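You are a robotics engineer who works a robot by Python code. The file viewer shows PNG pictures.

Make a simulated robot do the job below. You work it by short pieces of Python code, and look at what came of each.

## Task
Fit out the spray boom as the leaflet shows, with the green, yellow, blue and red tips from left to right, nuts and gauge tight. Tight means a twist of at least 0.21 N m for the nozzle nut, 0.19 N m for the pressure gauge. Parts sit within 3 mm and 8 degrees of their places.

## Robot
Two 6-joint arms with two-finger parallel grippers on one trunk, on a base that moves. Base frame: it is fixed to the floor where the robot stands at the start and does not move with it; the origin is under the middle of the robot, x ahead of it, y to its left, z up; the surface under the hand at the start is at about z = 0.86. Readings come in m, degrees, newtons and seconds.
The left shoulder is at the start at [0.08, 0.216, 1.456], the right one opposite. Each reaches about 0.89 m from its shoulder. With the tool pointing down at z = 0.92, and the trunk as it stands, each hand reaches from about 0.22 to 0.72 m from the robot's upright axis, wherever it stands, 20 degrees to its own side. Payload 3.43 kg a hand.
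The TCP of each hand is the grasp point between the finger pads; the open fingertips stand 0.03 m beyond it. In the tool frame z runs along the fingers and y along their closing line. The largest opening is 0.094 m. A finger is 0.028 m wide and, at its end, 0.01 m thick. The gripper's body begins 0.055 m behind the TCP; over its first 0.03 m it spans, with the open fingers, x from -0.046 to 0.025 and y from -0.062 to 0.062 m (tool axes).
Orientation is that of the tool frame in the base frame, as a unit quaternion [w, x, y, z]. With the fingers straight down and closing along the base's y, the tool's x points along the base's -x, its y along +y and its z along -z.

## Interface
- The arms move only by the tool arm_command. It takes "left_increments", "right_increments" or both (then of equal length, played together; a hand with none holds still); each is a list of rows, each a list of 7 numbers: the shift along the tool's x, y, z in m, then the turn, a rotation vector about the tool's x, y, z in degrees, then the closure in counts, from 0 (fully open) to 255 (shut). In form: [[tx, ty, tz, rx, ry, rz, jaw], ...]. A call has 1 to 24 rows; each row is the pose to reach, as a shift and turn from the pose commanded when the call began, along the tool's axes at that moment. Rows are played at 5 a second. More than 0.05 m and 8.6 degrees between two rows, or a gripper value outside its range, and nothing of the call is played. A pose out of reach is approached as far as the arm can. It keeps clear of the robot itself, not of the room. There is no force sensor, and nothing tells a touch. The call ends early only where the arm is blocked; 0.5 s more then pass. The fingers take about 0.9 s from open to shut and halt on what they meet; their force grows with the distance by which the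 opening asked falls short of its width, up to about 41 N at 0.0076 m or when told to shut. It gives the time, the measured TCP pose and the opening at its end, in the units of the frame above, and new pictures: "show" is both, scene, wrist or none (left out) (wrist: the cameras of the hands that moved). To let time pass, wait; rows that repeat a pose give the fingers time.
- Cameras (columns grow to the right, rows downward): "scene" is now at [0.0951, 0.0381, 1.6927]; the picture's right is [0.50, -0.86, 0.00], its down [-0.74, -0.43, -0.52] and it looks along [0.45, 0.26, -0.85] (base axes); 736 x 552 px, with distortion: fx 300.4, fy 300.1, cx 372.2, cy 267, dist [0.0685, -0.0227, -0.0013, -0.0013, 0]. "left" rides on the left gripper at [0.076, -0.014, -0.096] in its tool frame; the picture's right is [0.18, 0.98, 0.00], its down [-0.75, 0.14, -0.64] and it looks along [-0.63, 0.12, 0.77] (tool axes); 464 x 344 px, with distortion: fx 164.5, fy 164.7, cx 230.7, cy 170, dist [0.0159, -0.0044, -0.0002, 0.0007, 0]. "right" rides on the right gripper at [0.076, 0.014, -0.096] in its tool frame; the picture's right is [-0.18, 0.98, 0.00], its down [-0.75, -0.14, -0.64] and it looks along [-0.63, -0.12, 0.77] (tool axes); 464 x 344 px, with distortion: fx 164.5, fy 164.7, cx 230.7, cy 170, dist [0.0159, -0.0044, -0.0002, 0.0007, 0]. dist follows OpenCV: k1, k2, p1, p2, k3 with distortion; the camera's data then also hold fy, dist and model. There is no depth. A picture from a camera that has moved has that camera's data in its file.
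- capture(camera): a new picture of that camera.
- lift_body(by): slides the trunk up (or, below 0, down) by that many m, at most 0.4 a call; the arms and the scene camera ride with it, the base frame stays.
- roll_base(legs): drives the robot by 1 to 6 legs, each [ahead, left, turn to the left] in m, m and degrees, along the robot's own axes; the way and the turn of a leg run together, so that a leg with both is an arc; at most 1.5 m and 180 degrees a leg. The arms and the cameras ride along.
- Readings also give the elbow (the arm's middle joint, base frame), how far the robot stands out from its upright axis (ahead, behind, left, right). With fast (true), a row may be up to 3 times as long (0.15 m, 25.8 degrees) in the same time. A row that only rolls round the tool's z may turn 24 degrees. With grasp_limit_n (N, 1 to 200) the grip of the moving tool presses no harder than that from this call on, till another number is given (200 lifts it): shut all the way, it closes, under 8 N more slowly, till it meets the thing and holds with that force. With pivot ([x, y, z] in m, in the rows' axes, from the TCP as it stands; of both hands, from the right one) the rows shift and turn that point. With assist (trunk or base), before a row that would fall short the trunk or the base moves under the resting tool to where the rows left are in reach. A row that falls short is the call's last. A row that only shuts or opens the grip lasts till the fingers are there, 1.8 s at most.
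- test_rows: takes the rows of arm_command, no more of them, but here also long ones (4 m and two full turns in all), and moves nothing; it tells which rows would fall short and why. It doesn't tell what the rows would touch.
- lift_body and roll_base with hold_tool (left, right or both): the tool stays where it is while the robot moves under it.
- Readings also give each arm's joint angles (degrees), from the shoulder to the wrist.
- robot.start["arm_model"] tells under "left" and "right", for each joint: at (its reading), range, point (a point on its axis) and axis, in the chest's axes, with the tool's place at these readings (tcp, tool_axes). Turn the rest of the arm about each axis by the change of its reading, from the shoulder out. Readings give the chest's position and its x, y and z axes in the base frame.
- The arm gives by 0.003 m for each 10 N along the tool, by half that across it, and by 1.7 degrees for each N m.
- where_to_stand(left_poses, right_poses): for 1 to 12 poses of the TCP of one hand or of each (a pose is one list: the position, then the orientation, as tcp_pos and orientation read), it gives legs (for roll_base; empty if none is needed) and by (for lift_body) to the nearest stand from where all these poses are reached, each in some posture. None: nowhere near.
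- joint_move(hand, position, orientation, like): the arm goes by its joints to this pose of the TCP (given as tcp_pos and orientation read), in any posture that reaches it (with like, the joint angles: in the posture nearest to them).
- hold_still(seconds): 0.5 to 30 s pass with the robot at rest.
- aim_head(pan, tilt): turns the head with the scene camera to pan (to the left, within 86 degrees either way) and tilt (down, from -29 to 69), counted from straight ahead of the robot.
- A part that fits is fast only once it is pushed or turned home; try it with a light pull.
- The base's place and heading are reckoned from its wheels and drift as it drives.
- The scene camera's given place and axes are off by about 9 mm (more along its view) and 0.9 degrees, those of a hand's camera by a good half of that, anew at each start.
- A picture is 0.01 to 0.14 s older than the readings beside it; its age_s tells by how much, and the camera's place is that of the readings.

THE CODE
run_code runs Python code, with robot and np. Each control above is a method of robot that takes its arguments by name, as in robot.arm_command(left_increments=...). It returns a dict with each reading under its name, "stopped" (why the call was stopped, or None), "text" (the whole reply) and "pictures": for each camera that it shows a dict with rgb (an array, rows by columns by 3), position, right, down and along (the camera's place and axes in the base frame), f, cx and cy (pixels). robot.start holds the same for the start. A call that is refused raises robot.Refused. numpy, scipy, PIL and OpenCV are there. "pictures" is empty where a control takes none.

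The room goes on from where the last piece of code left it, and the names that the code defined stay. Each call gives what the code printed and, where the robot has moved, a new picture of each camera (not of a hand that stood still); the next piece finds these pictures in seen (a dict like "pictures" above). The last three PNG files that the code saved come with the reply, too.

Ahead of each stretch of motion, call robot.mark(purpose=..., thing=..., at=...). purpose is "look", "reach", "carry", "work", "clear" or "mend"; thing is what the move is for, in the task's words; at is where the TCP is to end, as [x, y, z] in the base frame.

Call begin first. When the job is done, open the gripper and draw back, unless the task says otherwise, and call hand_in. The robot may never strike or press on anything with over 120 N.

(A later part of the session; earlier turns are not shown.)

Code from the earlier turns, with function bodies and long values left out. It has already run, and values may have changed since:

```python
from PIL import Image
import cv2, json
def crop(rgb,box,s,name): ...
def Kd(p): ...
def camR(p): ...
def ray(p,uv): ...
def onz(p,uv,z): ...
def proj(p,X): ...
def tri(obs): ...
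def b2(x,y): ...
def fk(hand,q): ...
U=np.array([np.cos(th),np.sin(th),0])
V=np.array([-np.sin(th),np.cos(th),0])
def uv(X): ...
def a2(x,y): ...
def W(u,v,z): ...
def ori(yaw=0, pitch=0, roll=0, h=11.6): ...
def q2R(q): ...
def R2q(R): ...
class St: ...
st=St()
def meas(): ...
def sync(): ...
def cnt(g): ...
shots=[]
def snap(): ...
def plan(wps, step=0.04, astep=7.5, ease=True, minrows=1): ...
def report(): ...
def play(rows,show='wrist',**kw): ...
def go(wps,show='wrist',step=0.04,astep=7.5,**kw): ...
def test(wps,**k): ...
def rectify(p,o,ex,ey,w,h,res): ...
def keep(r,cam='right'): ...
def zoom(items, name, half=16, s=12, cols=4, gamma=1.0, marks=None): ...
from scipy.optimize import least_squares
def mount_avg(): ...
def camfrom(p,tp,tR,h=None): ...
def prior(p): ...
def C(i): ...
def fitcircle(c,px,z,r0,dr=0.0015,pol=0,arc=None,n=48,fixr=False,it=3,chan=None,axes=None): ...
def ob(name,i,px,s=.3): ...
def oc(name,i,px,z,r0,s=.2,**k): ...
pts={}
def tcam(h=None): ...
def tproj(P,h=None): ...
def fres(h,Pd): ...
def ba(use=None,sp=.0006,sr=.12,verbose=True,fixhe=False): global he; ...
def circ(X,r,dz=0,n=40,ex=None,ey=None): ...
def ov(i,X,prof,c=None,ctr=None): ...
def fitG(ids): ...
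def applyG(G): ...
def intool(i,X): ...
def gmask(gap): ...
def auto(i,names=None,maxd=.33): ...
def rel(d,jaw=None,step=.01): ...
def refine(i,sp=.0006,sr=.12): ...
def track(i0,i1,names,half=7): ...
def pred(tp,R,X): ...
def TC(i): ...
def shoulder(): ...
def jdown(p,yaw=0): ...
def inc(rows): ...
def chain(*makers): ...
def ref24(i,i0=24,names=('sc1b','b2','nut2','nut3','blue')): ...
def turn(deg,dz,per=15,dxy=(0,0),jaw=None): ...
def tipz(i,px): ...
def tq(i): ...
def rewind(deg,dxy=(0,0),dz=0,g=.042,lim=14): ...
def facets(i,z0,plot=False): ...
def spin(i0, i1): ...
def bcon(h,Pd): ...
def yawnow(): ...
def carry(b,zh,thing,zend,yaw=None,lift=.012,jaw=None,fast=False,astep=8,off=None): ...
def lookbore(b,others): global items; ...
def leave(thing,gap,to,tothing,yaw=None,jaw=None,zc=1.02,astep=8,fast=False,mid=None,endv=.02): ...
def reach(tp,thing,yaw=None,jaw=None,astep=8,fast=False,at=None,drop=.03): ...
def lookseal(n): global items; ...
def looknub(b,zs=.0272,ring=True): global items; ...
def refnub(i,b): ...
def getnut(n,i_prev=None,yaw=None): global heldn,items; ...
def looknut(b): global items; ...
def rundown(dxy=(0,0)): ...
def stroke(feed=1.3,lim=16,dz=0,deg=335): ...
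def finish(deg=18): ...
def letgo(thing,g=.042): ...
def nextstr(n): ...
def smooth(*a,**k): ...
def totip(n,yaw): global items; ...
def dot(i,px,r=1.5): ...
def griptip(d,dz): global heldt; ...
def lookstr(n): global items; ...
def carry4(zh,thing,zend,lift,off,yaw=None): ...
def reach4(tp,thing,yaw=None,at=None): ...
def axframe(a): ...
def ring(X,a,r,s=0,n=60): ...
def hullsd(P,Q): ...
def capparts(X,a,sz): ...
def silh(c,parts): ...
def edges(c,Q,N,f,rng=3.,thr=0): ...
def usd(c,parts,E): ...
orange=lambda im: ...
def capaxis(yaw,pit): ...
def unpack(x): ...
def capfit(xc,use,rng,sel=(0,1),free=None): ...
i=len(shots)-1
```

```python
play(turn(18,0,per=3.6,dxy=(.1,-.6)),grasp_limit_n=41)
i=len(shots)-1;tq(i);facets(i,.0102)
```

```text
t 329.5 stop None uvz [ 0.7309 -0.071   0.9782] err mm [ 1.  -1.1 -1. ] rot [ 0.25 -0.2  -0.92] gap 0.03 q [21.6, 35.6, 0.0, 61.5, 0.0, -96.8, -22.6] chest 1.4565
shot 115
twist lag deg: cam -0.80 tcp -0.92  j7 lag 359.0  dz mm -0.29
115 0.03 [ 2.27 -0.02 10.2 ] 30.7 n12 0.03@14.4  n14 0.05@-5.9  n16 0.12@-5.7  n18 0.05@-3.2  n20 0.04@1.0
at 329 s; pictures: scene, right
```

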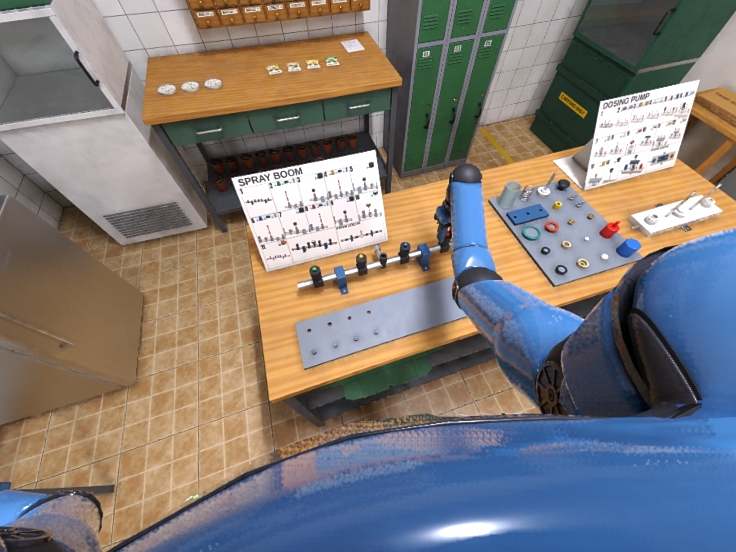

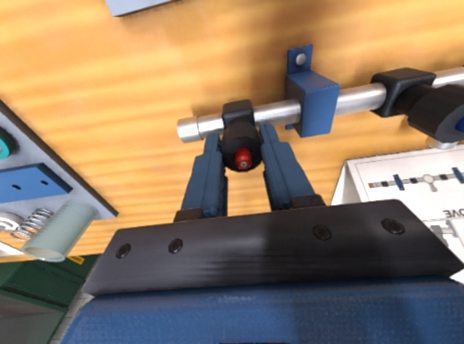

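```python
letgo('nozzle nut')
Xg=pts['gauge'];print(uv(Xg))
lst=[]
for i in range(len(shots)):
    try:
        c=C(i);d=(Xg-c['position'])@camR(c);q=proj(c,Xg)[0]
        if d[2]>0.03 and 20<q[0]<444 and 15<q[1]<195 and np.linalg.norm(d)<.4: lst.append((i,round(float(np.linalg.norm(d)),3),q.round(),uv(c['position']).round(3)))
    except Exception as e: pass
for l in lst: print(l)
zoom([(l[0],l[2]) for l in lst if l[0] in (50,51,80,81,92,94,107,108,109)],'a.png',half=45,s=5,cols=3,gamma=.6)
```

```text
t 330.2 stop None uvz [ 0.7275 -0.0713  0.981 ] err mm [-2.4 -1.4  1.8] rot [0.1  0.13 0.12] gap 0.0422 q [21.6, 35.7, 0.0, 61.1, -0.1, -97.0, -21.7] chest 1.4548
shot 116
twist lag deg: cam 0.11 tcp 0.12  j7 lag 359.9  dz mm 1.64
spin 115 116 72 shift [-1.46  0.34  0.26] turn deg [-0.2   0.73  1.09] res 0.2
twist N m 0.6406841730425267
[ 0.598 -0.108  0.906]
(50, 0.158, array([154., 168.]), array([ 0.522, -0.026,  1.017]))
(51, 0.143, array([142., 185.]), array([ 0.523, -0.025,  0.995]))
(80, 0.32, array([406., 119.]), array([0.79 , 0.04 , 1.114]))
(81, 0.295, array([432., 133.]), array([0.79 , 0.038, 1.075]))
(82, 0.314, array([367., 190.]), array([0.796, 0.07 , 1.073]))
(83, 0.313, array([368., 194.]), array([0.797, 0.069, 1.07 ]))
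(84, 0.312, array([368., 193.]), array([0.797, 0.07 , 1.068]))
(92, 0.274, array([156., 147.]), array([0.733, 0.001, 1.118]))
(93, 0.262, array([152., 152.]), array([ 0.732, -0.   ,  1.104]))
(94, 0.245, array([146., 162.]), array([0.732, 0.   , 1.081]))
(95, 0.265, array([153., 150.]), array([0.732, 0.   , 1.108]))
(108, 0.279, array([317., 149.]), array([ 0.782, -0.115,  1.115]))
(109, 0.25, array([328., 166.]), array([ 0.782, -0.116,  1.075]))
(110, 0.261, array([291., 190.]), array([ 0.797, -0.088,  1.074]))
(111, 0.257, array([291., 193.]), array([ 0.797, -0.088,  1.068]))
(112, 0.257, array([292., 193.]), array([ 0.797, -0.088,  1.068]))
at 330 s; pictures: scene, right, a.png
```

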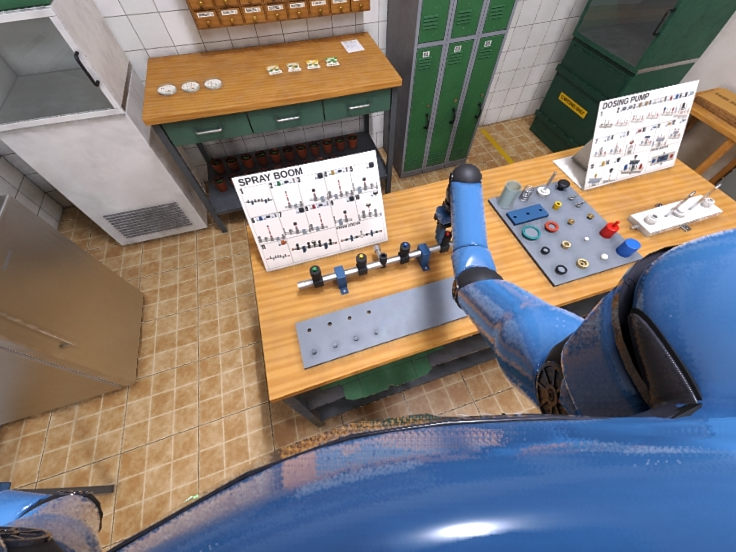

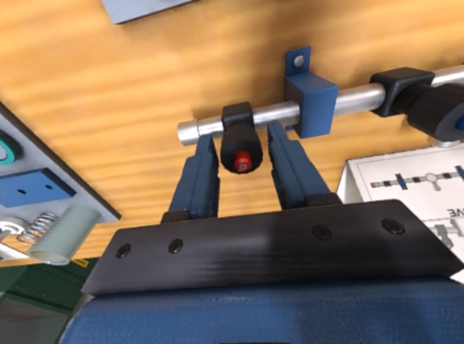

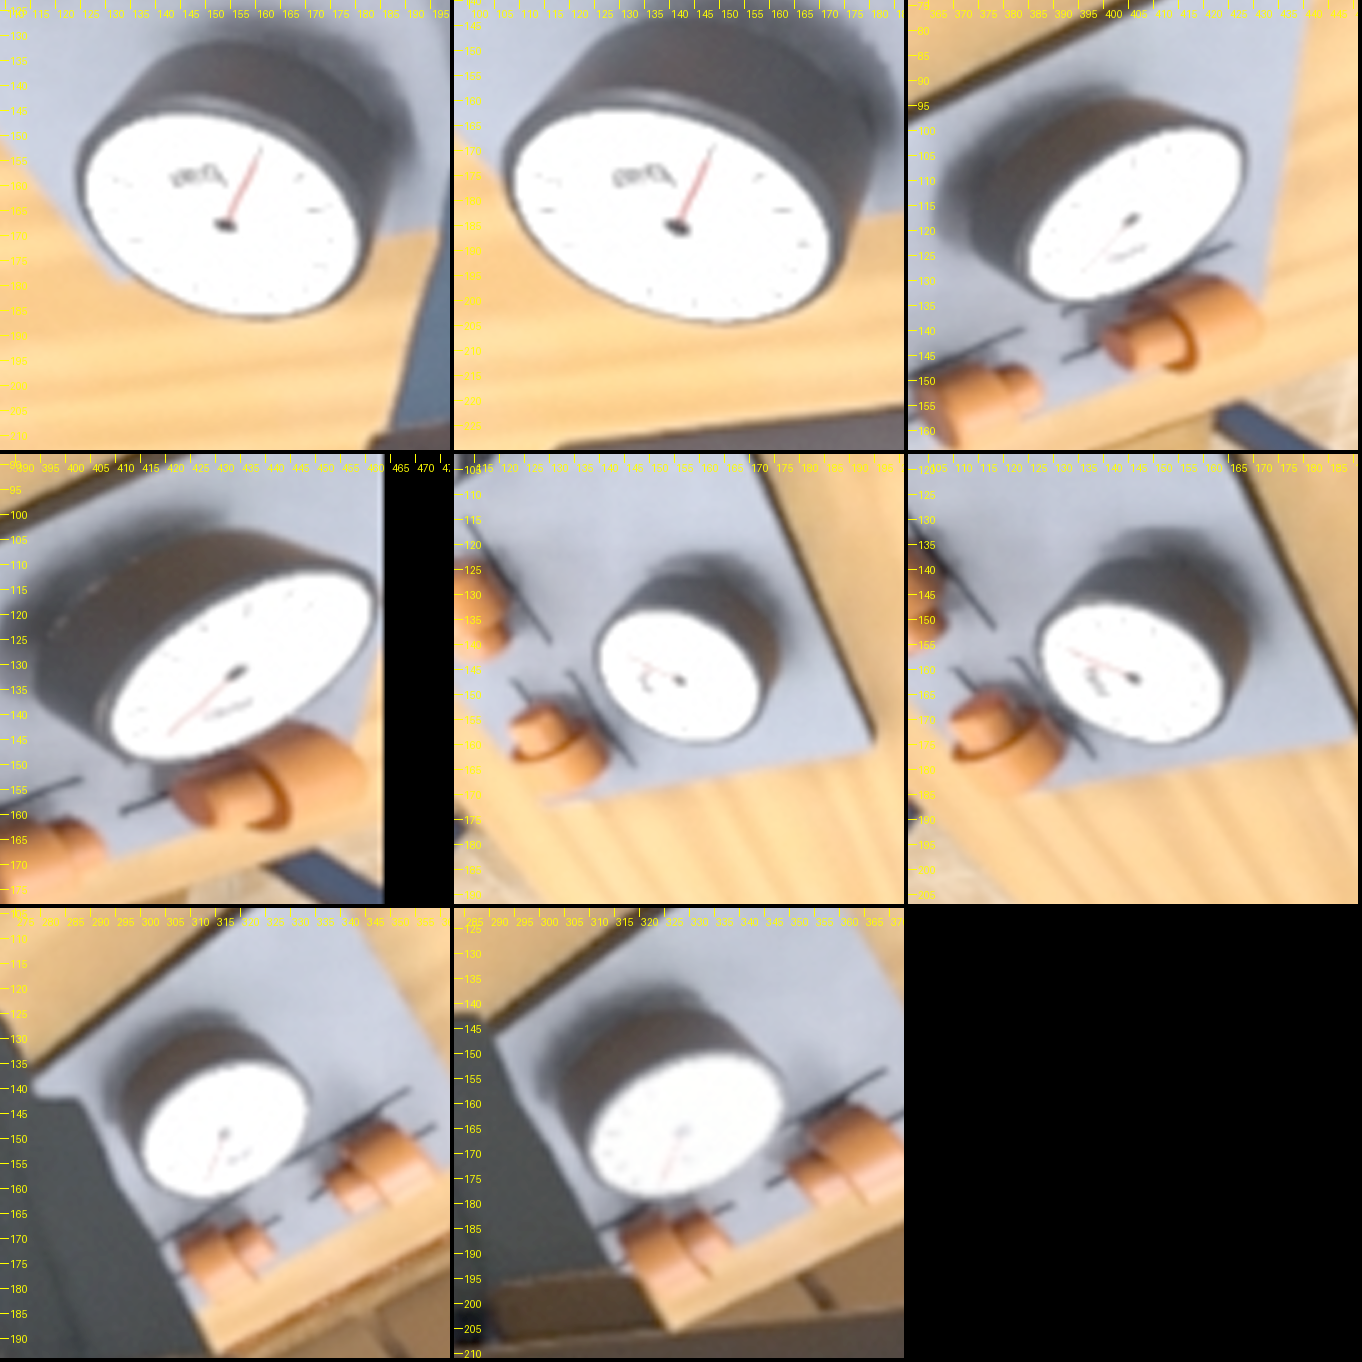

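```python
Z=np.array([0,0,1.])
grey=lambda im:im.mean(2)
def nrm(a,b): 
    n=Z+np.radians(a)*U+np.radians(b)*V;return n/np.linalg.norm(n)
xg=np.array([598.2,-108.4,906,0,0,22.5])
useg=[50,51,80,81,92,93,94,95,108,109]
for it_ in range(3):
    dat=[]
    for i in useg:
        c=C(i);Q,N,_=silh(c,[ring(W(*xg[:3]*1e-3),nrm(*xg[3:5]),xg[5]*1e-3)]);E,b,ok=edges(c,Q,N,grey,2.5,thr=25);dat.append((i,c,E))
    f=lambda x:np.concatenate([usd(c,[ring(W(*x[:3]*1e-3),nrm(*x[3:5]),x[5]*1e-3,n=120)],E)-x[6] for i,c,E in dat])
    s=least_squares(f,np.r_[xg[:6],0],loss='cauchy',f_scale=.3);xg=s.x;print(xg.round(2),np.median(np.abs(s.fun)))
Xg=W(*xg[:3]*1e-3)
zoom([ov(i,Xg,[(2*xg[5],0),(50,-1.5),(50,-22),(50,-25)]) for i in (50,51,107,79,81,109)],'a.png',half=55,s=5,cols=3,gamma=.6)
```

```text
[ 598.42 -108.53  905.31    0.54   -0.04   22.19    0.18] 0.18000139827695014
[ 598.42 -108.53  905.31    0.54   -0.04   22.2     0.17] 0.17725886044786698
[ 598.42 -108.53  905.31    0.54   -0.04   22.2     0.17] 0.17751839488664922
at 330 s; pictures: a.png
```

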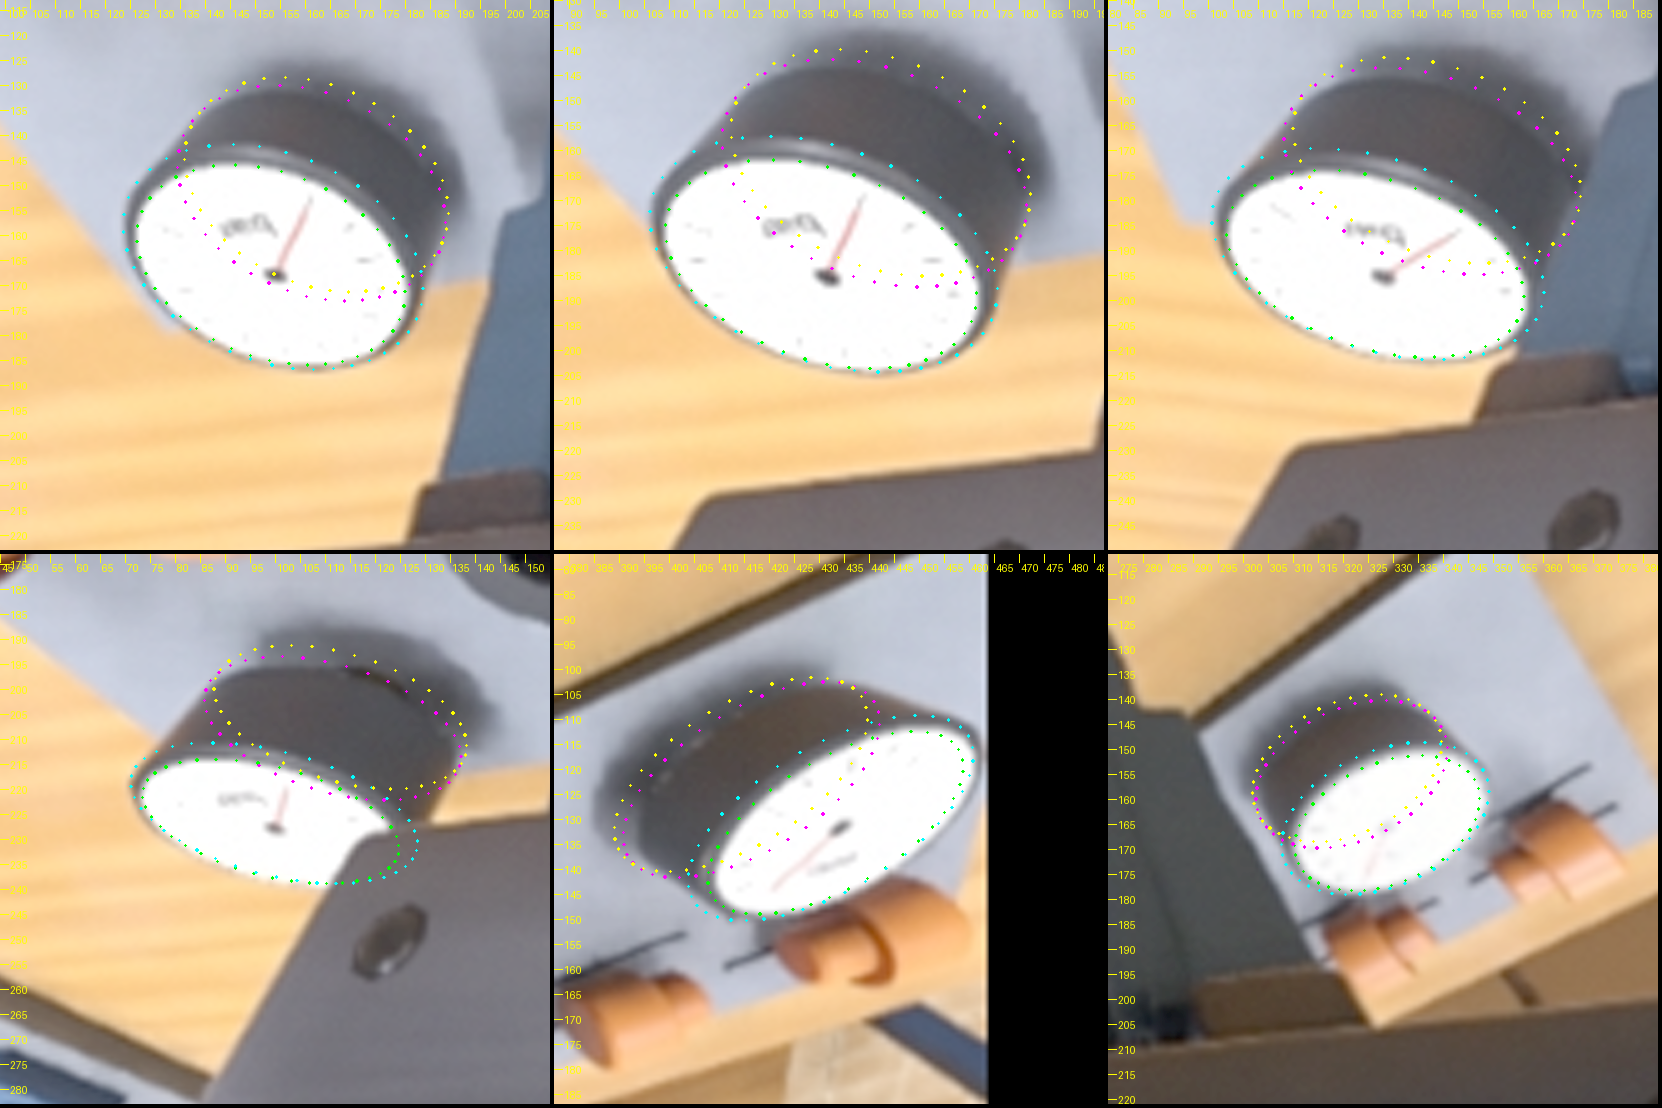

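```python
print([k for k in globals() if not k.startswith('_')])
import os;print(os.listdir('.'))
Xl_=W(.86,.14,.92)
for i in range(len(shots)):
    try:
        c=C(i);d=(Xl_-c['position'])@camR(c);q=proj(c,Xl_)[0]
        if d[2]>0.03 and 10<q[0]<454 and 10<q[1]<290 and np.linalg.norm(d)<.36: print(i,round(float(np.linalg.norm(d)),3),q.round(),uv(c['position']).round(3))
    except Exception as e: pass
```

```text
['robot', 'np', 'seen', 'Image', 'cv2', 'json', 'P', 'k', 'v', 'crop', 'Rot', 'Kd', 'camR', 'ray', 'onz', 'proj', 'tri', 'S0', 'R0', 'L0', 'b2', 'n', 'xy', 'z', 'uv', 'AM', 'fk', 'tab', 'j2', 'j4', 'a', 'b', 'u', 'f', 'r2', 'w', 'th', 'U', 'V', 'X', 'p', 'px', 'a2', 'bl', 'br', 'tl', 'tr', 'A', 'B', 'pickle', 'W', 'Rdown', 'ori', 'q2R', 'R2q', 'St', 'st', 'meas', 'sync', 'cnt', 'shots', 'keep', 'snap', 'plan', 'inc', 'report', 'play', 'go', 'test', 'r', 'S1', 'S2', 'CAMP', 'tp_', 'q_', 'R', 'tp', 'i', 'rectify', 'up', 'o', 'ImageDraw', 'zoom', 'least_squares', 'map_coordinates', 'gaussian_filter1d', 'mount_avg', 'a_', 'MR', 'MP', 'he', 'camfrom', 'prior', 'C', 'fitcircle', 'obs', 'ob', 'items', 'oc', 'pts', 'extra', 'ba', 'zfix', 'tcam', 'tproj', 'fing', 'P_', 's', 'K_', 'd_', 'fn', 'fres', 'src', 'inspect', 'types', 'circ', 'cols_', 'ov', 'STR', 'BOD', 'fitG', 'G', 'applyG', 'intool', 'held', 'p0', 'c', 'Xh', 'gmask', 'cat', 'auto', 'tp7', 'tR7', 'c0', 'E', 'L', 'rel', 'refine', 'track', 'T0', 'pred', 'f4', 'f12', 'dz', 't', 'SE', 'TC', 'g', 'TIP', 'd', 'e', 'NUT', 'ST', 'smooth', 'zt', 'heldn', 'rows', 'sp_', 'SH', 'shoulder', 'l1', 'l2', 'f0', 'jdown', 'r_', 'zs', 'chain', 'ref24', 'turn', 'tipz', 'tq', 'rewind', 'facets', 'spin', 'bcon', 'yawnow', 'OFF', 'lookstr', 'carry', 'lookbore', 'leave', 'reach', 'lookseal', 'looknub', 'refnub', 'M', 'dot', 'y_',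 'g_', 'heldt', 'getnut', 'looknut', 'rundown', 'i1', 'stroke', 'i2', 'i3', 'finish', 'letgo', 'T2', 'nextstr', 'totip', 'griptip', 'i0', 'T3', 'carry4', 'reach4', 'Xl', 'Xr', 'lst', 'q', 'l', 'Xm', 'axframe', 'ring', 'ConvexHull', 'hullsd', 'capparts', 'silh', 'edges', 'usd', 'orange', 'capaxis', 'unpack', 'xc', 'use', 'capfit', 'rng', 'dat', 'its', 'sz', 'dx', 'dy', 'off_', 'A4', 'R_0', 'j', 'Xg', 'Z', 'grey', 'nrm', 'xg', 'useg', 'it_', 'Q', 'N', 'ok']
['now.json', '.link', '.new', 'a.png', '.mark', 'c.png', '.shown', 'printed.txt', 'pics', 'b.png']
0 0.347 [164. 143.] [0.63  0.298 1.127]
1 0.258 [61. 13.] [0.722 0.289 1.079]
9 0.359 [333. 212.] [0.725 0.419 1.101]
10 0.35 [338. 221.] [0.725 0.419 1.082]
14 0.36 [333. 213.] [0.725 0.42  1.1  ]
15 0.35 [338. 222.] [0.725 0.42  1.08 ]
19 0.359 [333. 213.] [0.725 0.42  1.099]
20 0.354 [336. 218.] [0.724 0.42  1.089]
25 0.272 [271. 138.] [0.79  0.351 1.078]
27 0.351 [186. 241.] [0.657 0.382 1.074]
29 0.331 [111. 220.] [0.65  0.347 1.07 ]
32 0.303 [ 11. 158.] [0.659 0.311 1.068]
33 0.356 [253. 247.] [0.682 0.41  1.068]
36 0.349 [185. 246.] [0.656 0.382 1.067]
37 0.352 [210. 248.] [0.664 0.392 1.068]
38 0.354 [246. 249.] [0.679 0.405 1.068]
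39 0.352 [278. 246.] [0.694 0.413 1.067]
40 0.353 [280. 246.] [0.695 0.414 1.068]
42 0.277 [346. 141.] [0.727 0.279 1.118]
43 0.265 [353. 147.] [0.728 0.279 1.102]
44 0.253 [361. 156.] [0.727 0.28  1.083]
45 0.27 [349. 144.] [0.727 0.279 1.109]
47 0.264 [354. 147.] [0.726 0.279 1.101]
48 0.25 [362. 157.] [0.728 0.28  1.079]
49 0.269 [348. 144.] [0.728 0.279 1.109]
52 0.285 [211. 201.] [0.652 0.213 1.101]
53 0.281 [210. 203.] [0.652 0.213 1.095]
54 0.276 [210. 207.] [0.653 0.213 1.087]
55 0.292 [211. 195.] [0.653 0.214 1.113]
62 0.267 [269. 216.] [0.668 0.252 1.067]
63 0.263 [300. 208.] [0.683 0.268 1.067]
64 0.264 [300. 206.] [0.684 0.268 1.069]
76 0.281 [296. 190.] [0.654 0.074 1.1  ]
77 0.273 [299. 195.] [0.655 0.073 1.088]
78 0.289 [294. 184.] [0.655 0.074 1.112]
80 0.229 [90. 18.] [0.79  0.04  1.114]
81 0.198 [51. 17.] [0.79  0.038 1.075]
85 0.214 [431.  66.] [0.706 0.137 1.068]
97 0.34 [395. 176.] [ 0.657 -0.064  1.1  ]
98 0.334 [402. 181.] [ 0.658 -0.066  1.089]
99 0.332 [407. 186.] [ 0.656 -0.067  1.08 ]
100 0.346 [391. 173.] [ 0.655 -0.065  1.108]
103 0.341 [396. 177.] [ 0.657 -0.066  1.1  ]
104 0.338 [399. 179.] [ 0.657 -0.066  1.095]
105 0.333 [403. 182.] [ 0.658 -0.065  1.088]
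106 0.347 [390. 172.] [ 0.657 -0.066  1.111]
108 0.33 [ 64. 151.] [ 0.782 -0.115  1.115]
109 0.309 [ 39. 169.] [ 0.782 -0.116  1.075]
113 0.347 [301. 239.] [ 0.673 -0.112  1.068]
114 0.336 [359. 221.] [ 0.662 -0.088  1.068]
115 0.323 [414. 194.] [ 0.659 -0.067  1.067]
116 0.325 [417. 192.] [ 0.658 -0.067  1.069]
at 330 s; pictures: none, as the robot has not moved
```

```python
upl=np.cos(np.radians(27))*Z+np.sin(np.radians(27))*U
def lrect(i,v0,v1,h0,h1,res=.0003):
    c=C(i);vs=np.arange(v0,v1,-res);hs=np.arange(h1,h0,-res)
    G_=W(.832,0,.86)+vs[None,:,None]*V+hs[:,None,None]*upl
    m=proj(c,G_.reshape(-1,3)).reshape(len(hs),len(vs),2).astype(np.float32)
    return cv2.remap(c['rgb'],m[...,0],m[...,1],cv2.INTER_CUBIC)
ims=[lrect(i,.5,.08,0,.16) for i in (1,0,25)]
Image.fromarray(np.vstack(ims)).save('a.png')
zoom([ov(i,pts['g'],[(13,0),(23,0)]) for i in (42,44,58,66,68,81,85,54)],'b.png',half=30,s=7,cols=4,gamma=.5)
```

```text
at 330 s; pictures: a.png, b.png
```

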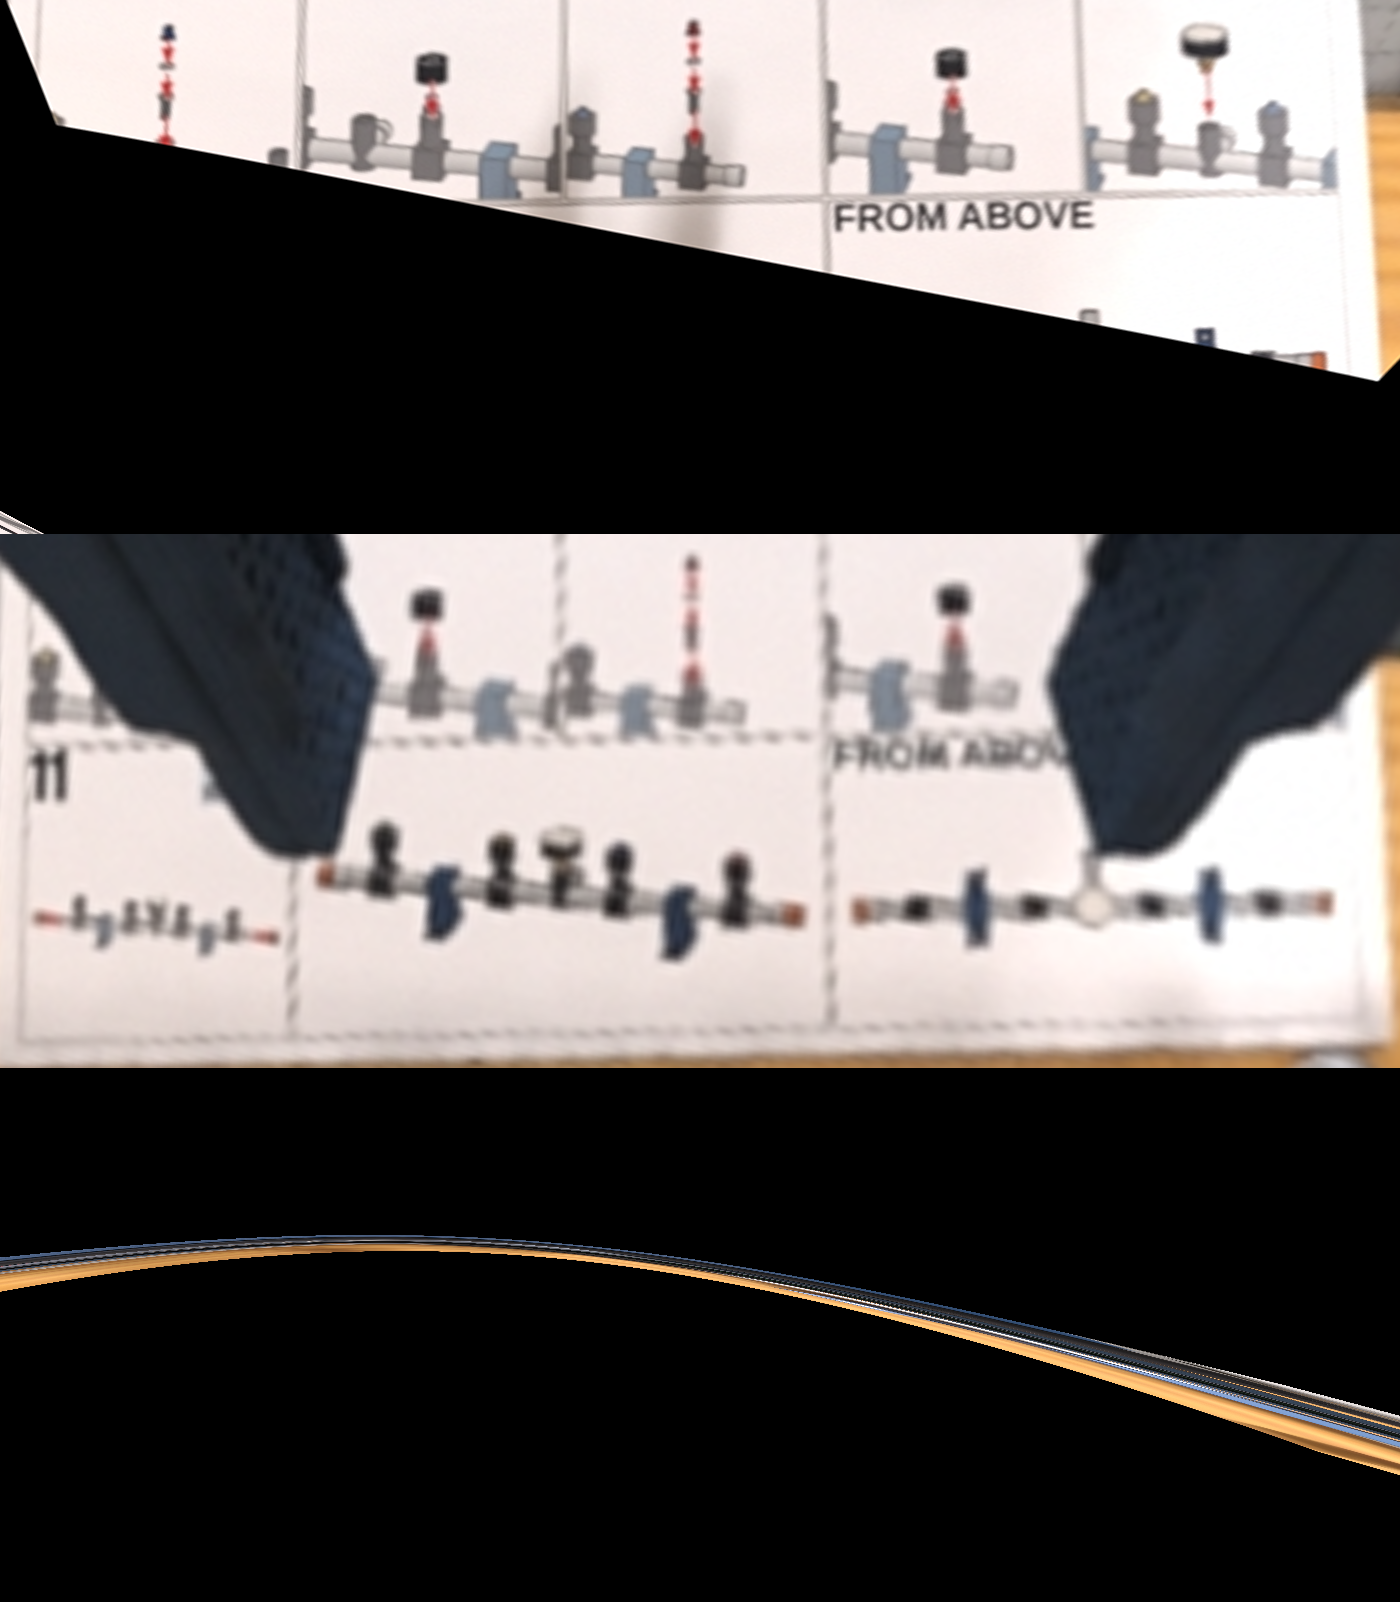

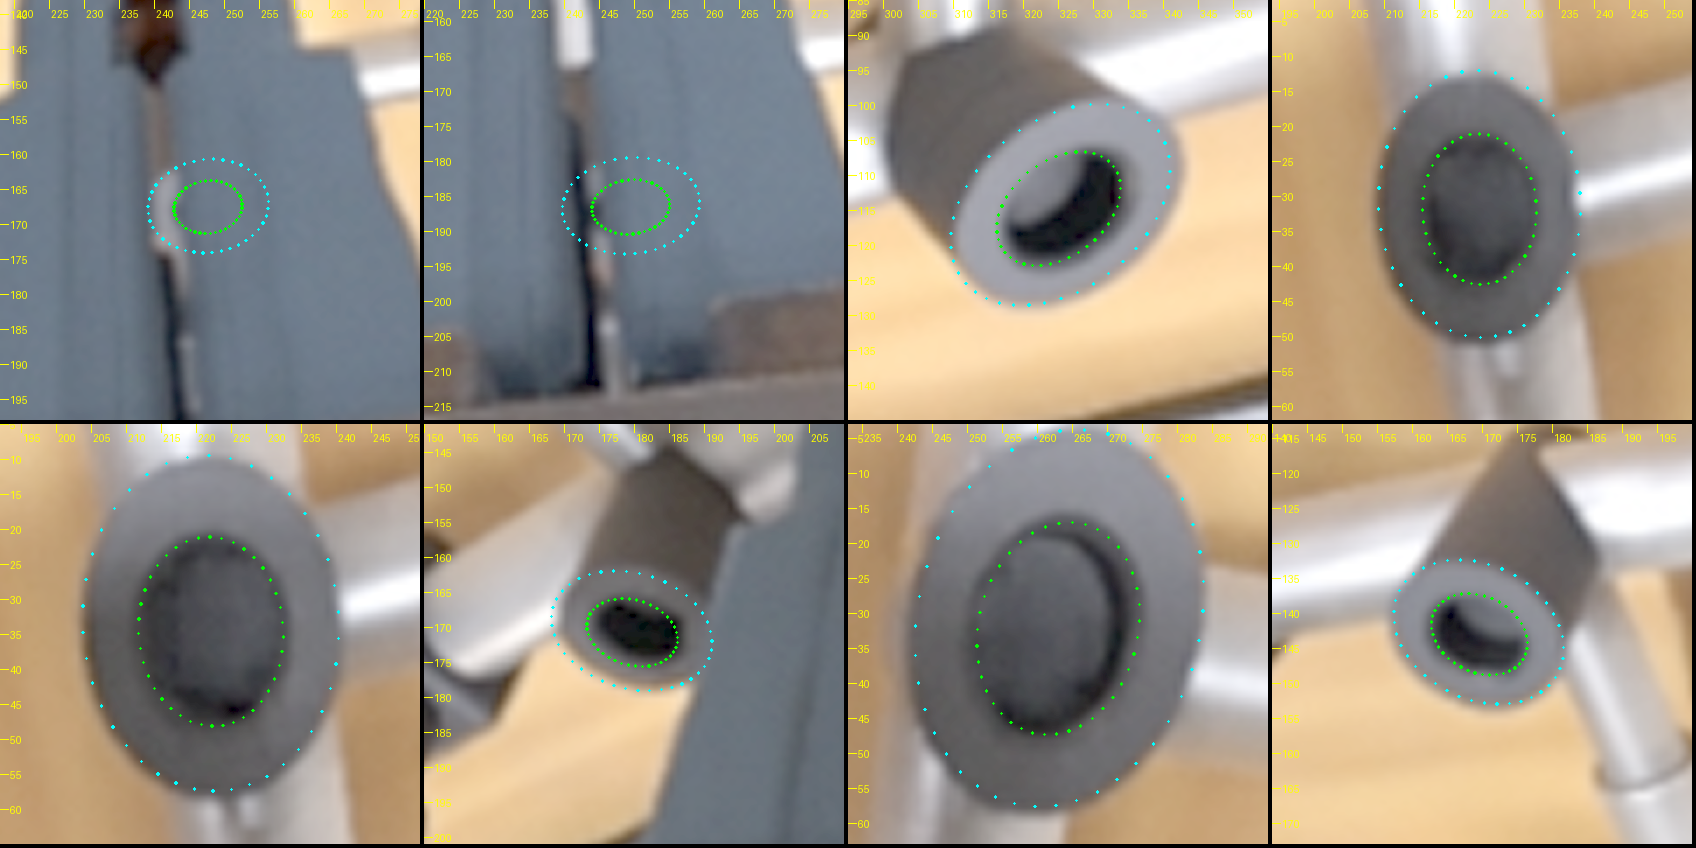

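```python
zoom([ov(i,pts['g'],[(13,0),(13,-6),(13,-9),(13,-12)]) for i in (58,54,85,77)],'b.png',half=18,s=12,cols=4,gamma=.5)
ims=[lrect(i,.185,.09,.09,.185,res=.00018) for i in (1,2,52,62)]
Image.fromarray(np.hstack(ims)).save('a.png')
zoom([(79,(115,200)),(22,proj(C(22),Xg)[0]),(56,proj(C(56),Xg)[0])],'c.png',half=28,s=10,gamma=.45)
```

```text
at 330 s; pictures: b.png, c.png
```

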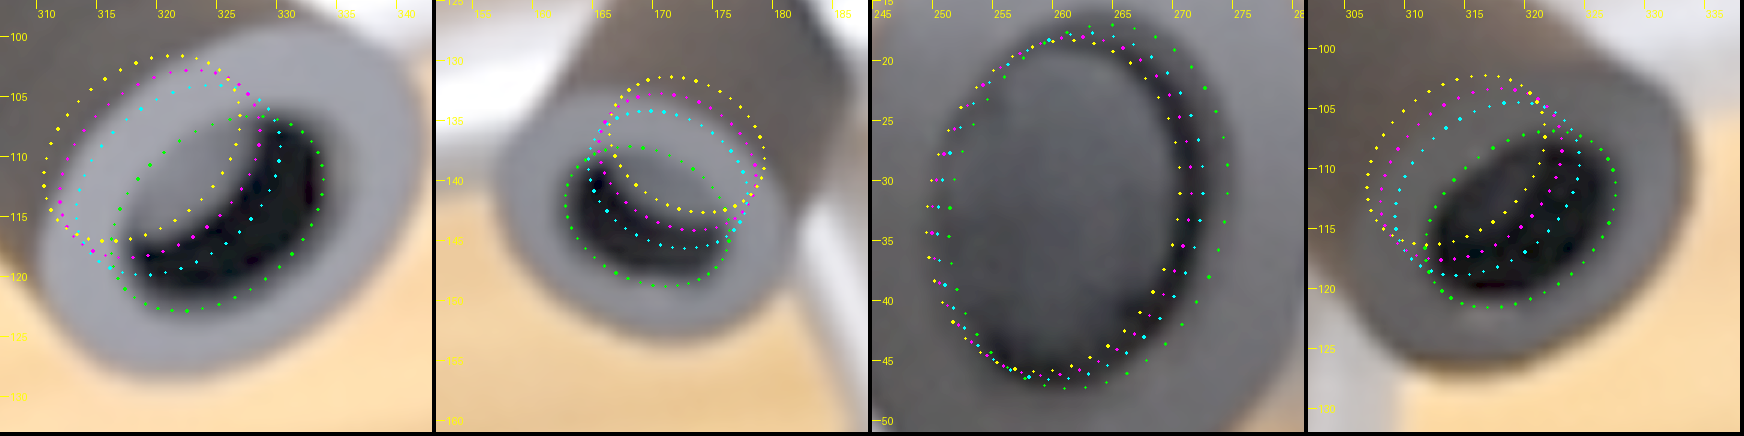

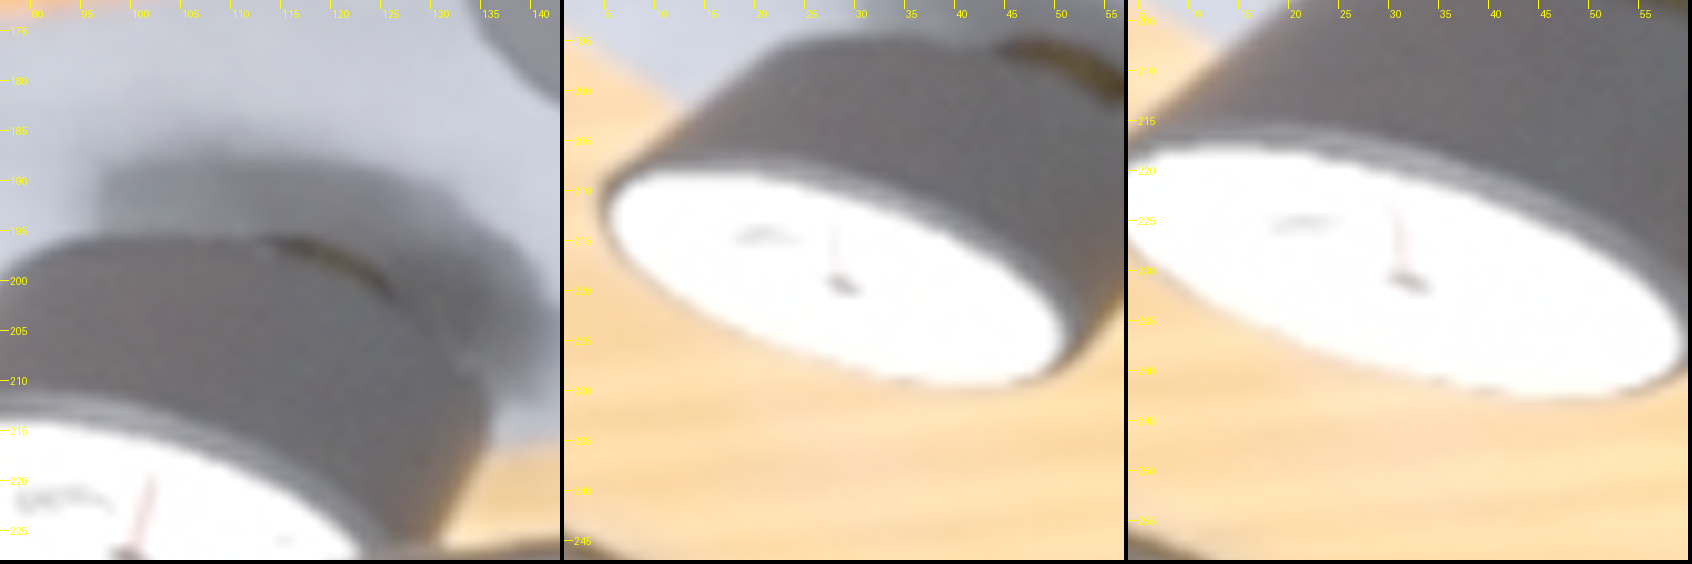

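```python
ims=[lrect(i,.175,.1,.095,.17,res=.00015) for i in (1,2,52)]
print([m.shape for m in ims])
Image.fromarray(np.hstack(ims)).save('d.png')
zoom([ov(i,Xg,[(48.5,-20.5),(20,-34),(16,-34),(24,-34)],ctr=proj(C(i),Xg-[0,0,.03])[0]) for i in (22,56,79)],'c.png',half=20,s=14,gamma=.45)
```

```text
[(501, 500, 3), (501, 500, 3), (501, 500, 3)]
at 330 s; pictures: d.png, c.png
```

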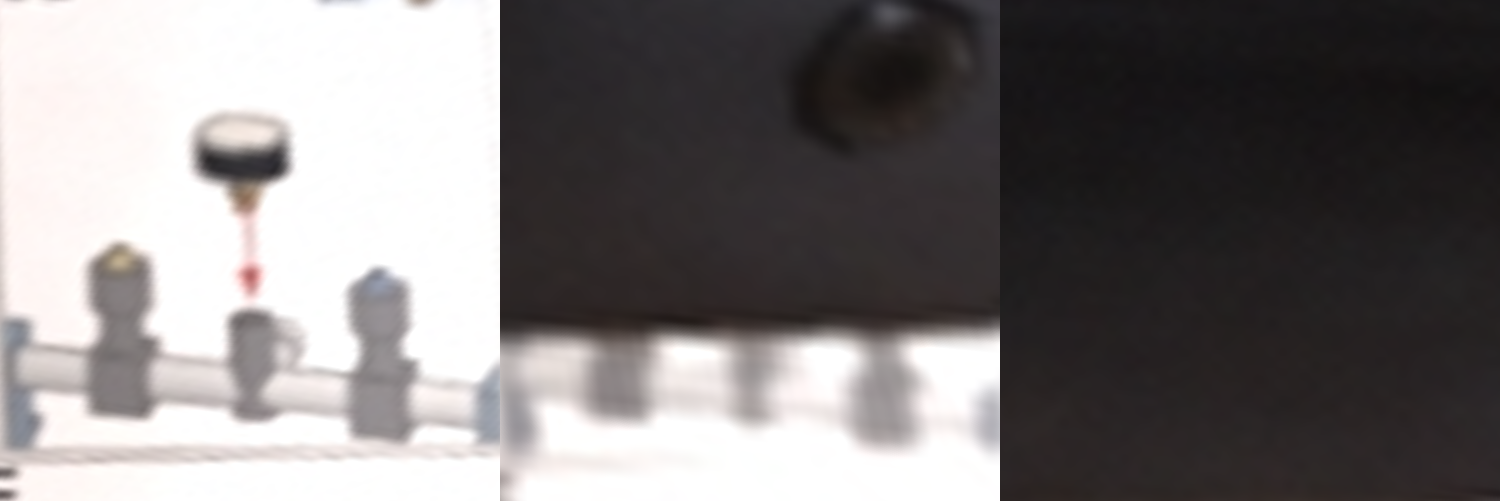

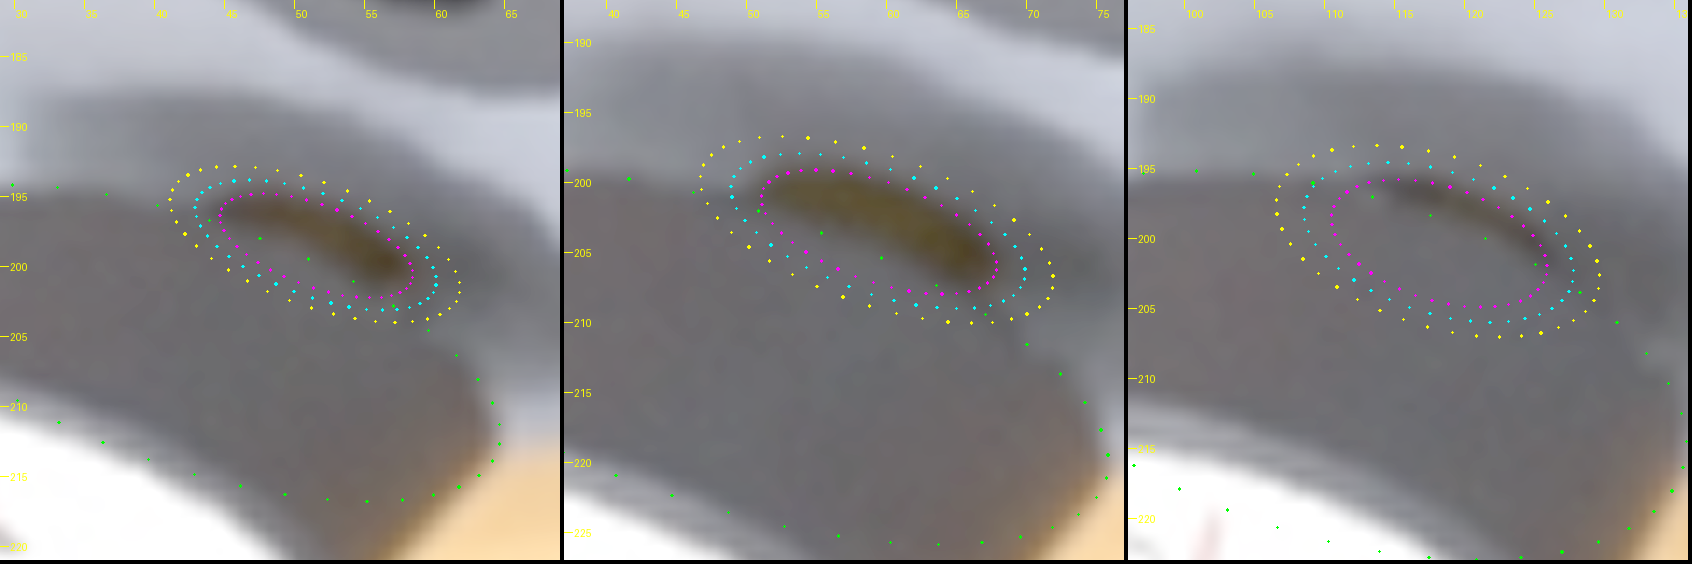

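```python
pts['gauge']=Xg.copy()
tp=Xg+[0,0,.010]+W(0,.0005,-.0003)
p0=st.p.copy();print(yawnow())
robot.mark(purpose='reach',thing='pressure gauge',at=tp.tolist())
rows=smooth([p0+W(-.03,0,.007),W(.655,-.090,.982),W(.607,-.107,.960),tp+[0,0,.018],tp],step=.036,yaw=(yawnow(),15),jaw=cnt(.066))
rows=rows[:-1]+[((rows[-2][0]*.3+rows[-1][0]*.7),)+rows[-1][1:],rows[-1]]
for r_ in rows: print(uv(r_[0]).round(4),round(.094*(1-r_[2]/255),4),round(np.degrees(np.arctan2(-r_[1][:,0]@V,-r_[1][:,0]@U)),1))
assert max(jdown(r_[0])[0] for r_ in rows)<114
assert all(.094*(1-r_[2]/255)>.062 for r_ in rows if r_[0][2]<.95)
play(rows)
i=len(shots)-1
f=fitcircle(TC(i),intool(i,Xg),0,.0222,pol=-1,fixr=False,dr=.003);print(intool(i,Xg)*1e3,f['X']*1e3,f['r'],f['res'])
zoom([(i,f['px'],[(f['E'],(0,255,0))])],'a.png',half=50,s=8,gamma=.7)
```

```text
2.4599967242495792e-14
[ 0.7136 -0.069   0.9843] 0.045 1.4
[ 0.6892 -0.0727  0.9859] 0.0498 3.5
[ 0.6603 -0.0876  0.9828] 0.0557 6.1
[ 0.6279 -0.1005  0.9741] 0.0619 8.9
[ 0.6053 -0.1072  0.9574] 0.066 11.5
[ 0.5984 -0.108   0.9315] 0.066 13.6
[ 0.5984 -0.108   0.92  ] 0.066 15.0
[ 0.5984 -0.108   0.915 ] 0.066 15.0
t 332.3 stop None uvz [ 0.5978 -0.1082  0.9161] err mm [-0.6 -0.2  1.1] rot [ 0.14 -0.09 -0.11] gap 0.0662 q [32.1, 16.7, 0.0, 80.1, -0.1, -96.6, -47.2] chest 1.4549
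shot 117
[-0.5655 -1.0499 10.4449] [-0.9382 -0.8954 10.4449] 0.022210002332419 0.06998931814942981
at 332 s; pictures: scene, right, a.png
```

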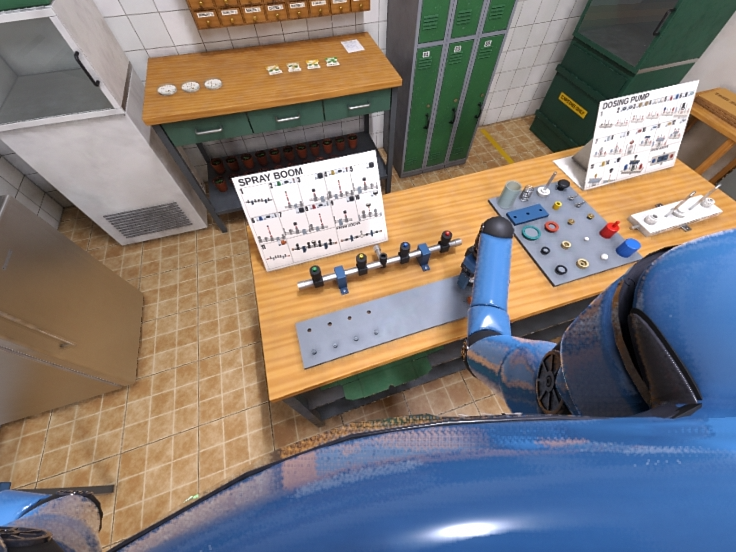

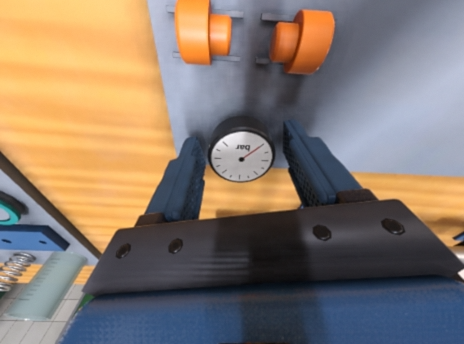

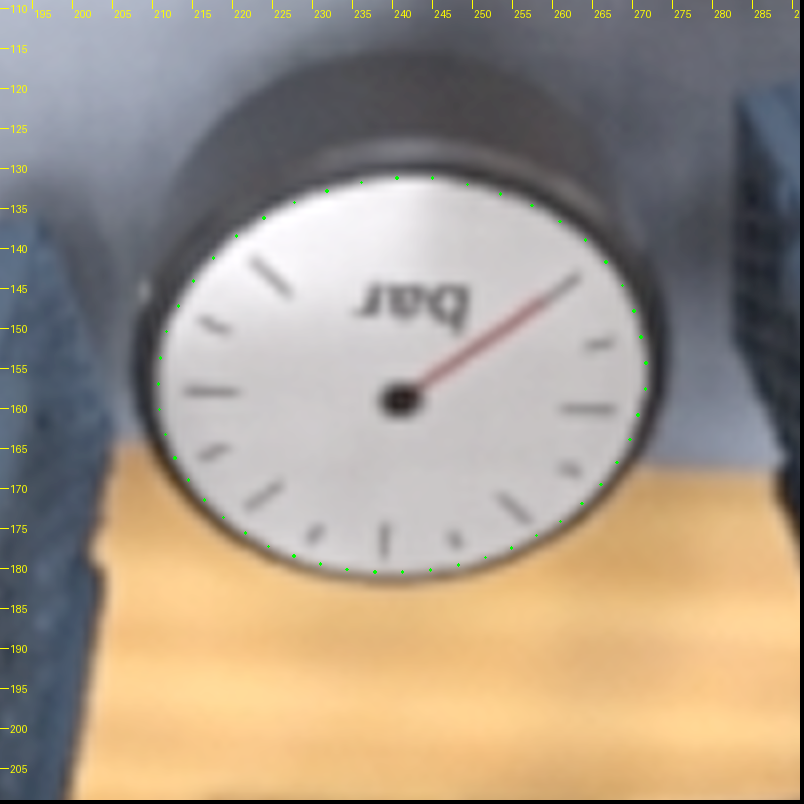

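```python
go([rel([-.9,-.8,.2]),(None,None,255)],grasp_limit_n=20,show=None)
Pg=pts['g'];tp=np.array([Pg[0],Pg[1],1.038])+W(0,.0003,0)
robot.mark(purpose='carry',thing='pressure gauge',at=[tp[0],tp[1],.995])
p0=st.p.copy()
rows=chain(lambda:plan([(p0+[0,0,.007],None,None,.007),(p0+[0,0,.020],None,None,.013)]),lambda:smooth([p0+W(.004,.015,.05),W(.635,.01,1.002),W(.668,.10,1.014),W(.705,.135,1.033),tp],step=.04,yaw=(15,167),astep=15))
for r_ in rows: print(uv(r_[0]).round(4),round(np.degrees(np.arctan2(-r_[1][:,0]@V,-r_[1][:,0]@U)),1),np.round(jdown(r_[0])[0],1),round(np.linalg.norm((r_[0]-pts['b3'])[:2])*1e3))
assert max(jdown(r_[0])[0] for r_ in rows)<114
play(rows,fast=True)
i=len(shots)-1;items=[];auto(i);refine(i)
f=fitcircle(TC(i),np.array([0,0,.0102]),0,.0222,pol=-1,fixr=False,dr=.003);print('port',intool(i,Pg)*1e3,'dial',f['X']*1e3,f['r'],f['res'])
o=ov(i,Pg,[(13,0),(23,0)],ctr=(240,135));o[2].append((f['E'],(255,0,0)))
zoom([o],'a.png',half=50,s=9,gamma=.6)
```

```text
t 334.0 stop None uvz [ 0.5983 -0.1092  0.916 ] err mm [-1.2 -0.7  1.2] rot [ 0.11  0.03 -0.11] gap 0.0485 q [32.1, 17.0, 0.0, 79.6, -0.2, -96.5, -47.2] chest 1.4548
[ 0.5995 -0.1086  0.9218] 15.0 97.9 218
[ 0.5995 -0.1086  0.9348] 15.0 100.2 218
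[ 0.6006 -0.1041  0.947 ] 20.7 102.4 214
[ 0.6028 -0.0962  0.9618] 28.7 105.1 206
[ 0.6065 -0.083   0.9727] 38.8 107.2 193
[ 0.6124 -0.0627  0.9827] 50.5 109.2 174
[ 0.6203 -0.0364  0.9914] 63.3 110.9 149
[ 0.6294 -0.0074  0.9985] 77.0 112.2 123
[0.6385 0.0207 1.0028] 91.0 112.9 100
[0.6478 0.0495 1.0041] 105.0 112.9 80
[0.6576 0.0769 1.006 ] 118.7 112.9 68
[0.668 0.1   1.01 ] 131.5 112.9 65
[0.6821 0.1185 1.0168] 143.2 113.0 65
[0.6982 0.1313 1.0252] 153.3 112.9 67
[0.7122 0.1375 1.0342] 161.3 113.0 69
[0.724  0.1396 1.038 ] 167.0 112.3 70
t 337.6 stop None uvz [0.7241 0.1387 1.038 ] err mm [ 0.1 -0.8  0. ] rot [-0.   -0.34 -0.14] gap 0.0482 q [-0.4, 29.1, 0.0, 83.2, 0.1, -112.6, -166.8] chest 1.4561
shot 118
g 118 [ 0.97 -0.14] d 13.01 res 0.1 
refined 118 1 [0.22 0.83 0.  ] [ 0.05 -0.    0.  ] vs cmd [0.03 0.34 0.42] cost 2.3
port [ 0.6151  0.6602 91.8464] dial [ 0.682   0.0107 10.2   ] 0.022024714804361155 0.05520019797679154
at 338 s; pictures: scene, right, a.png
```

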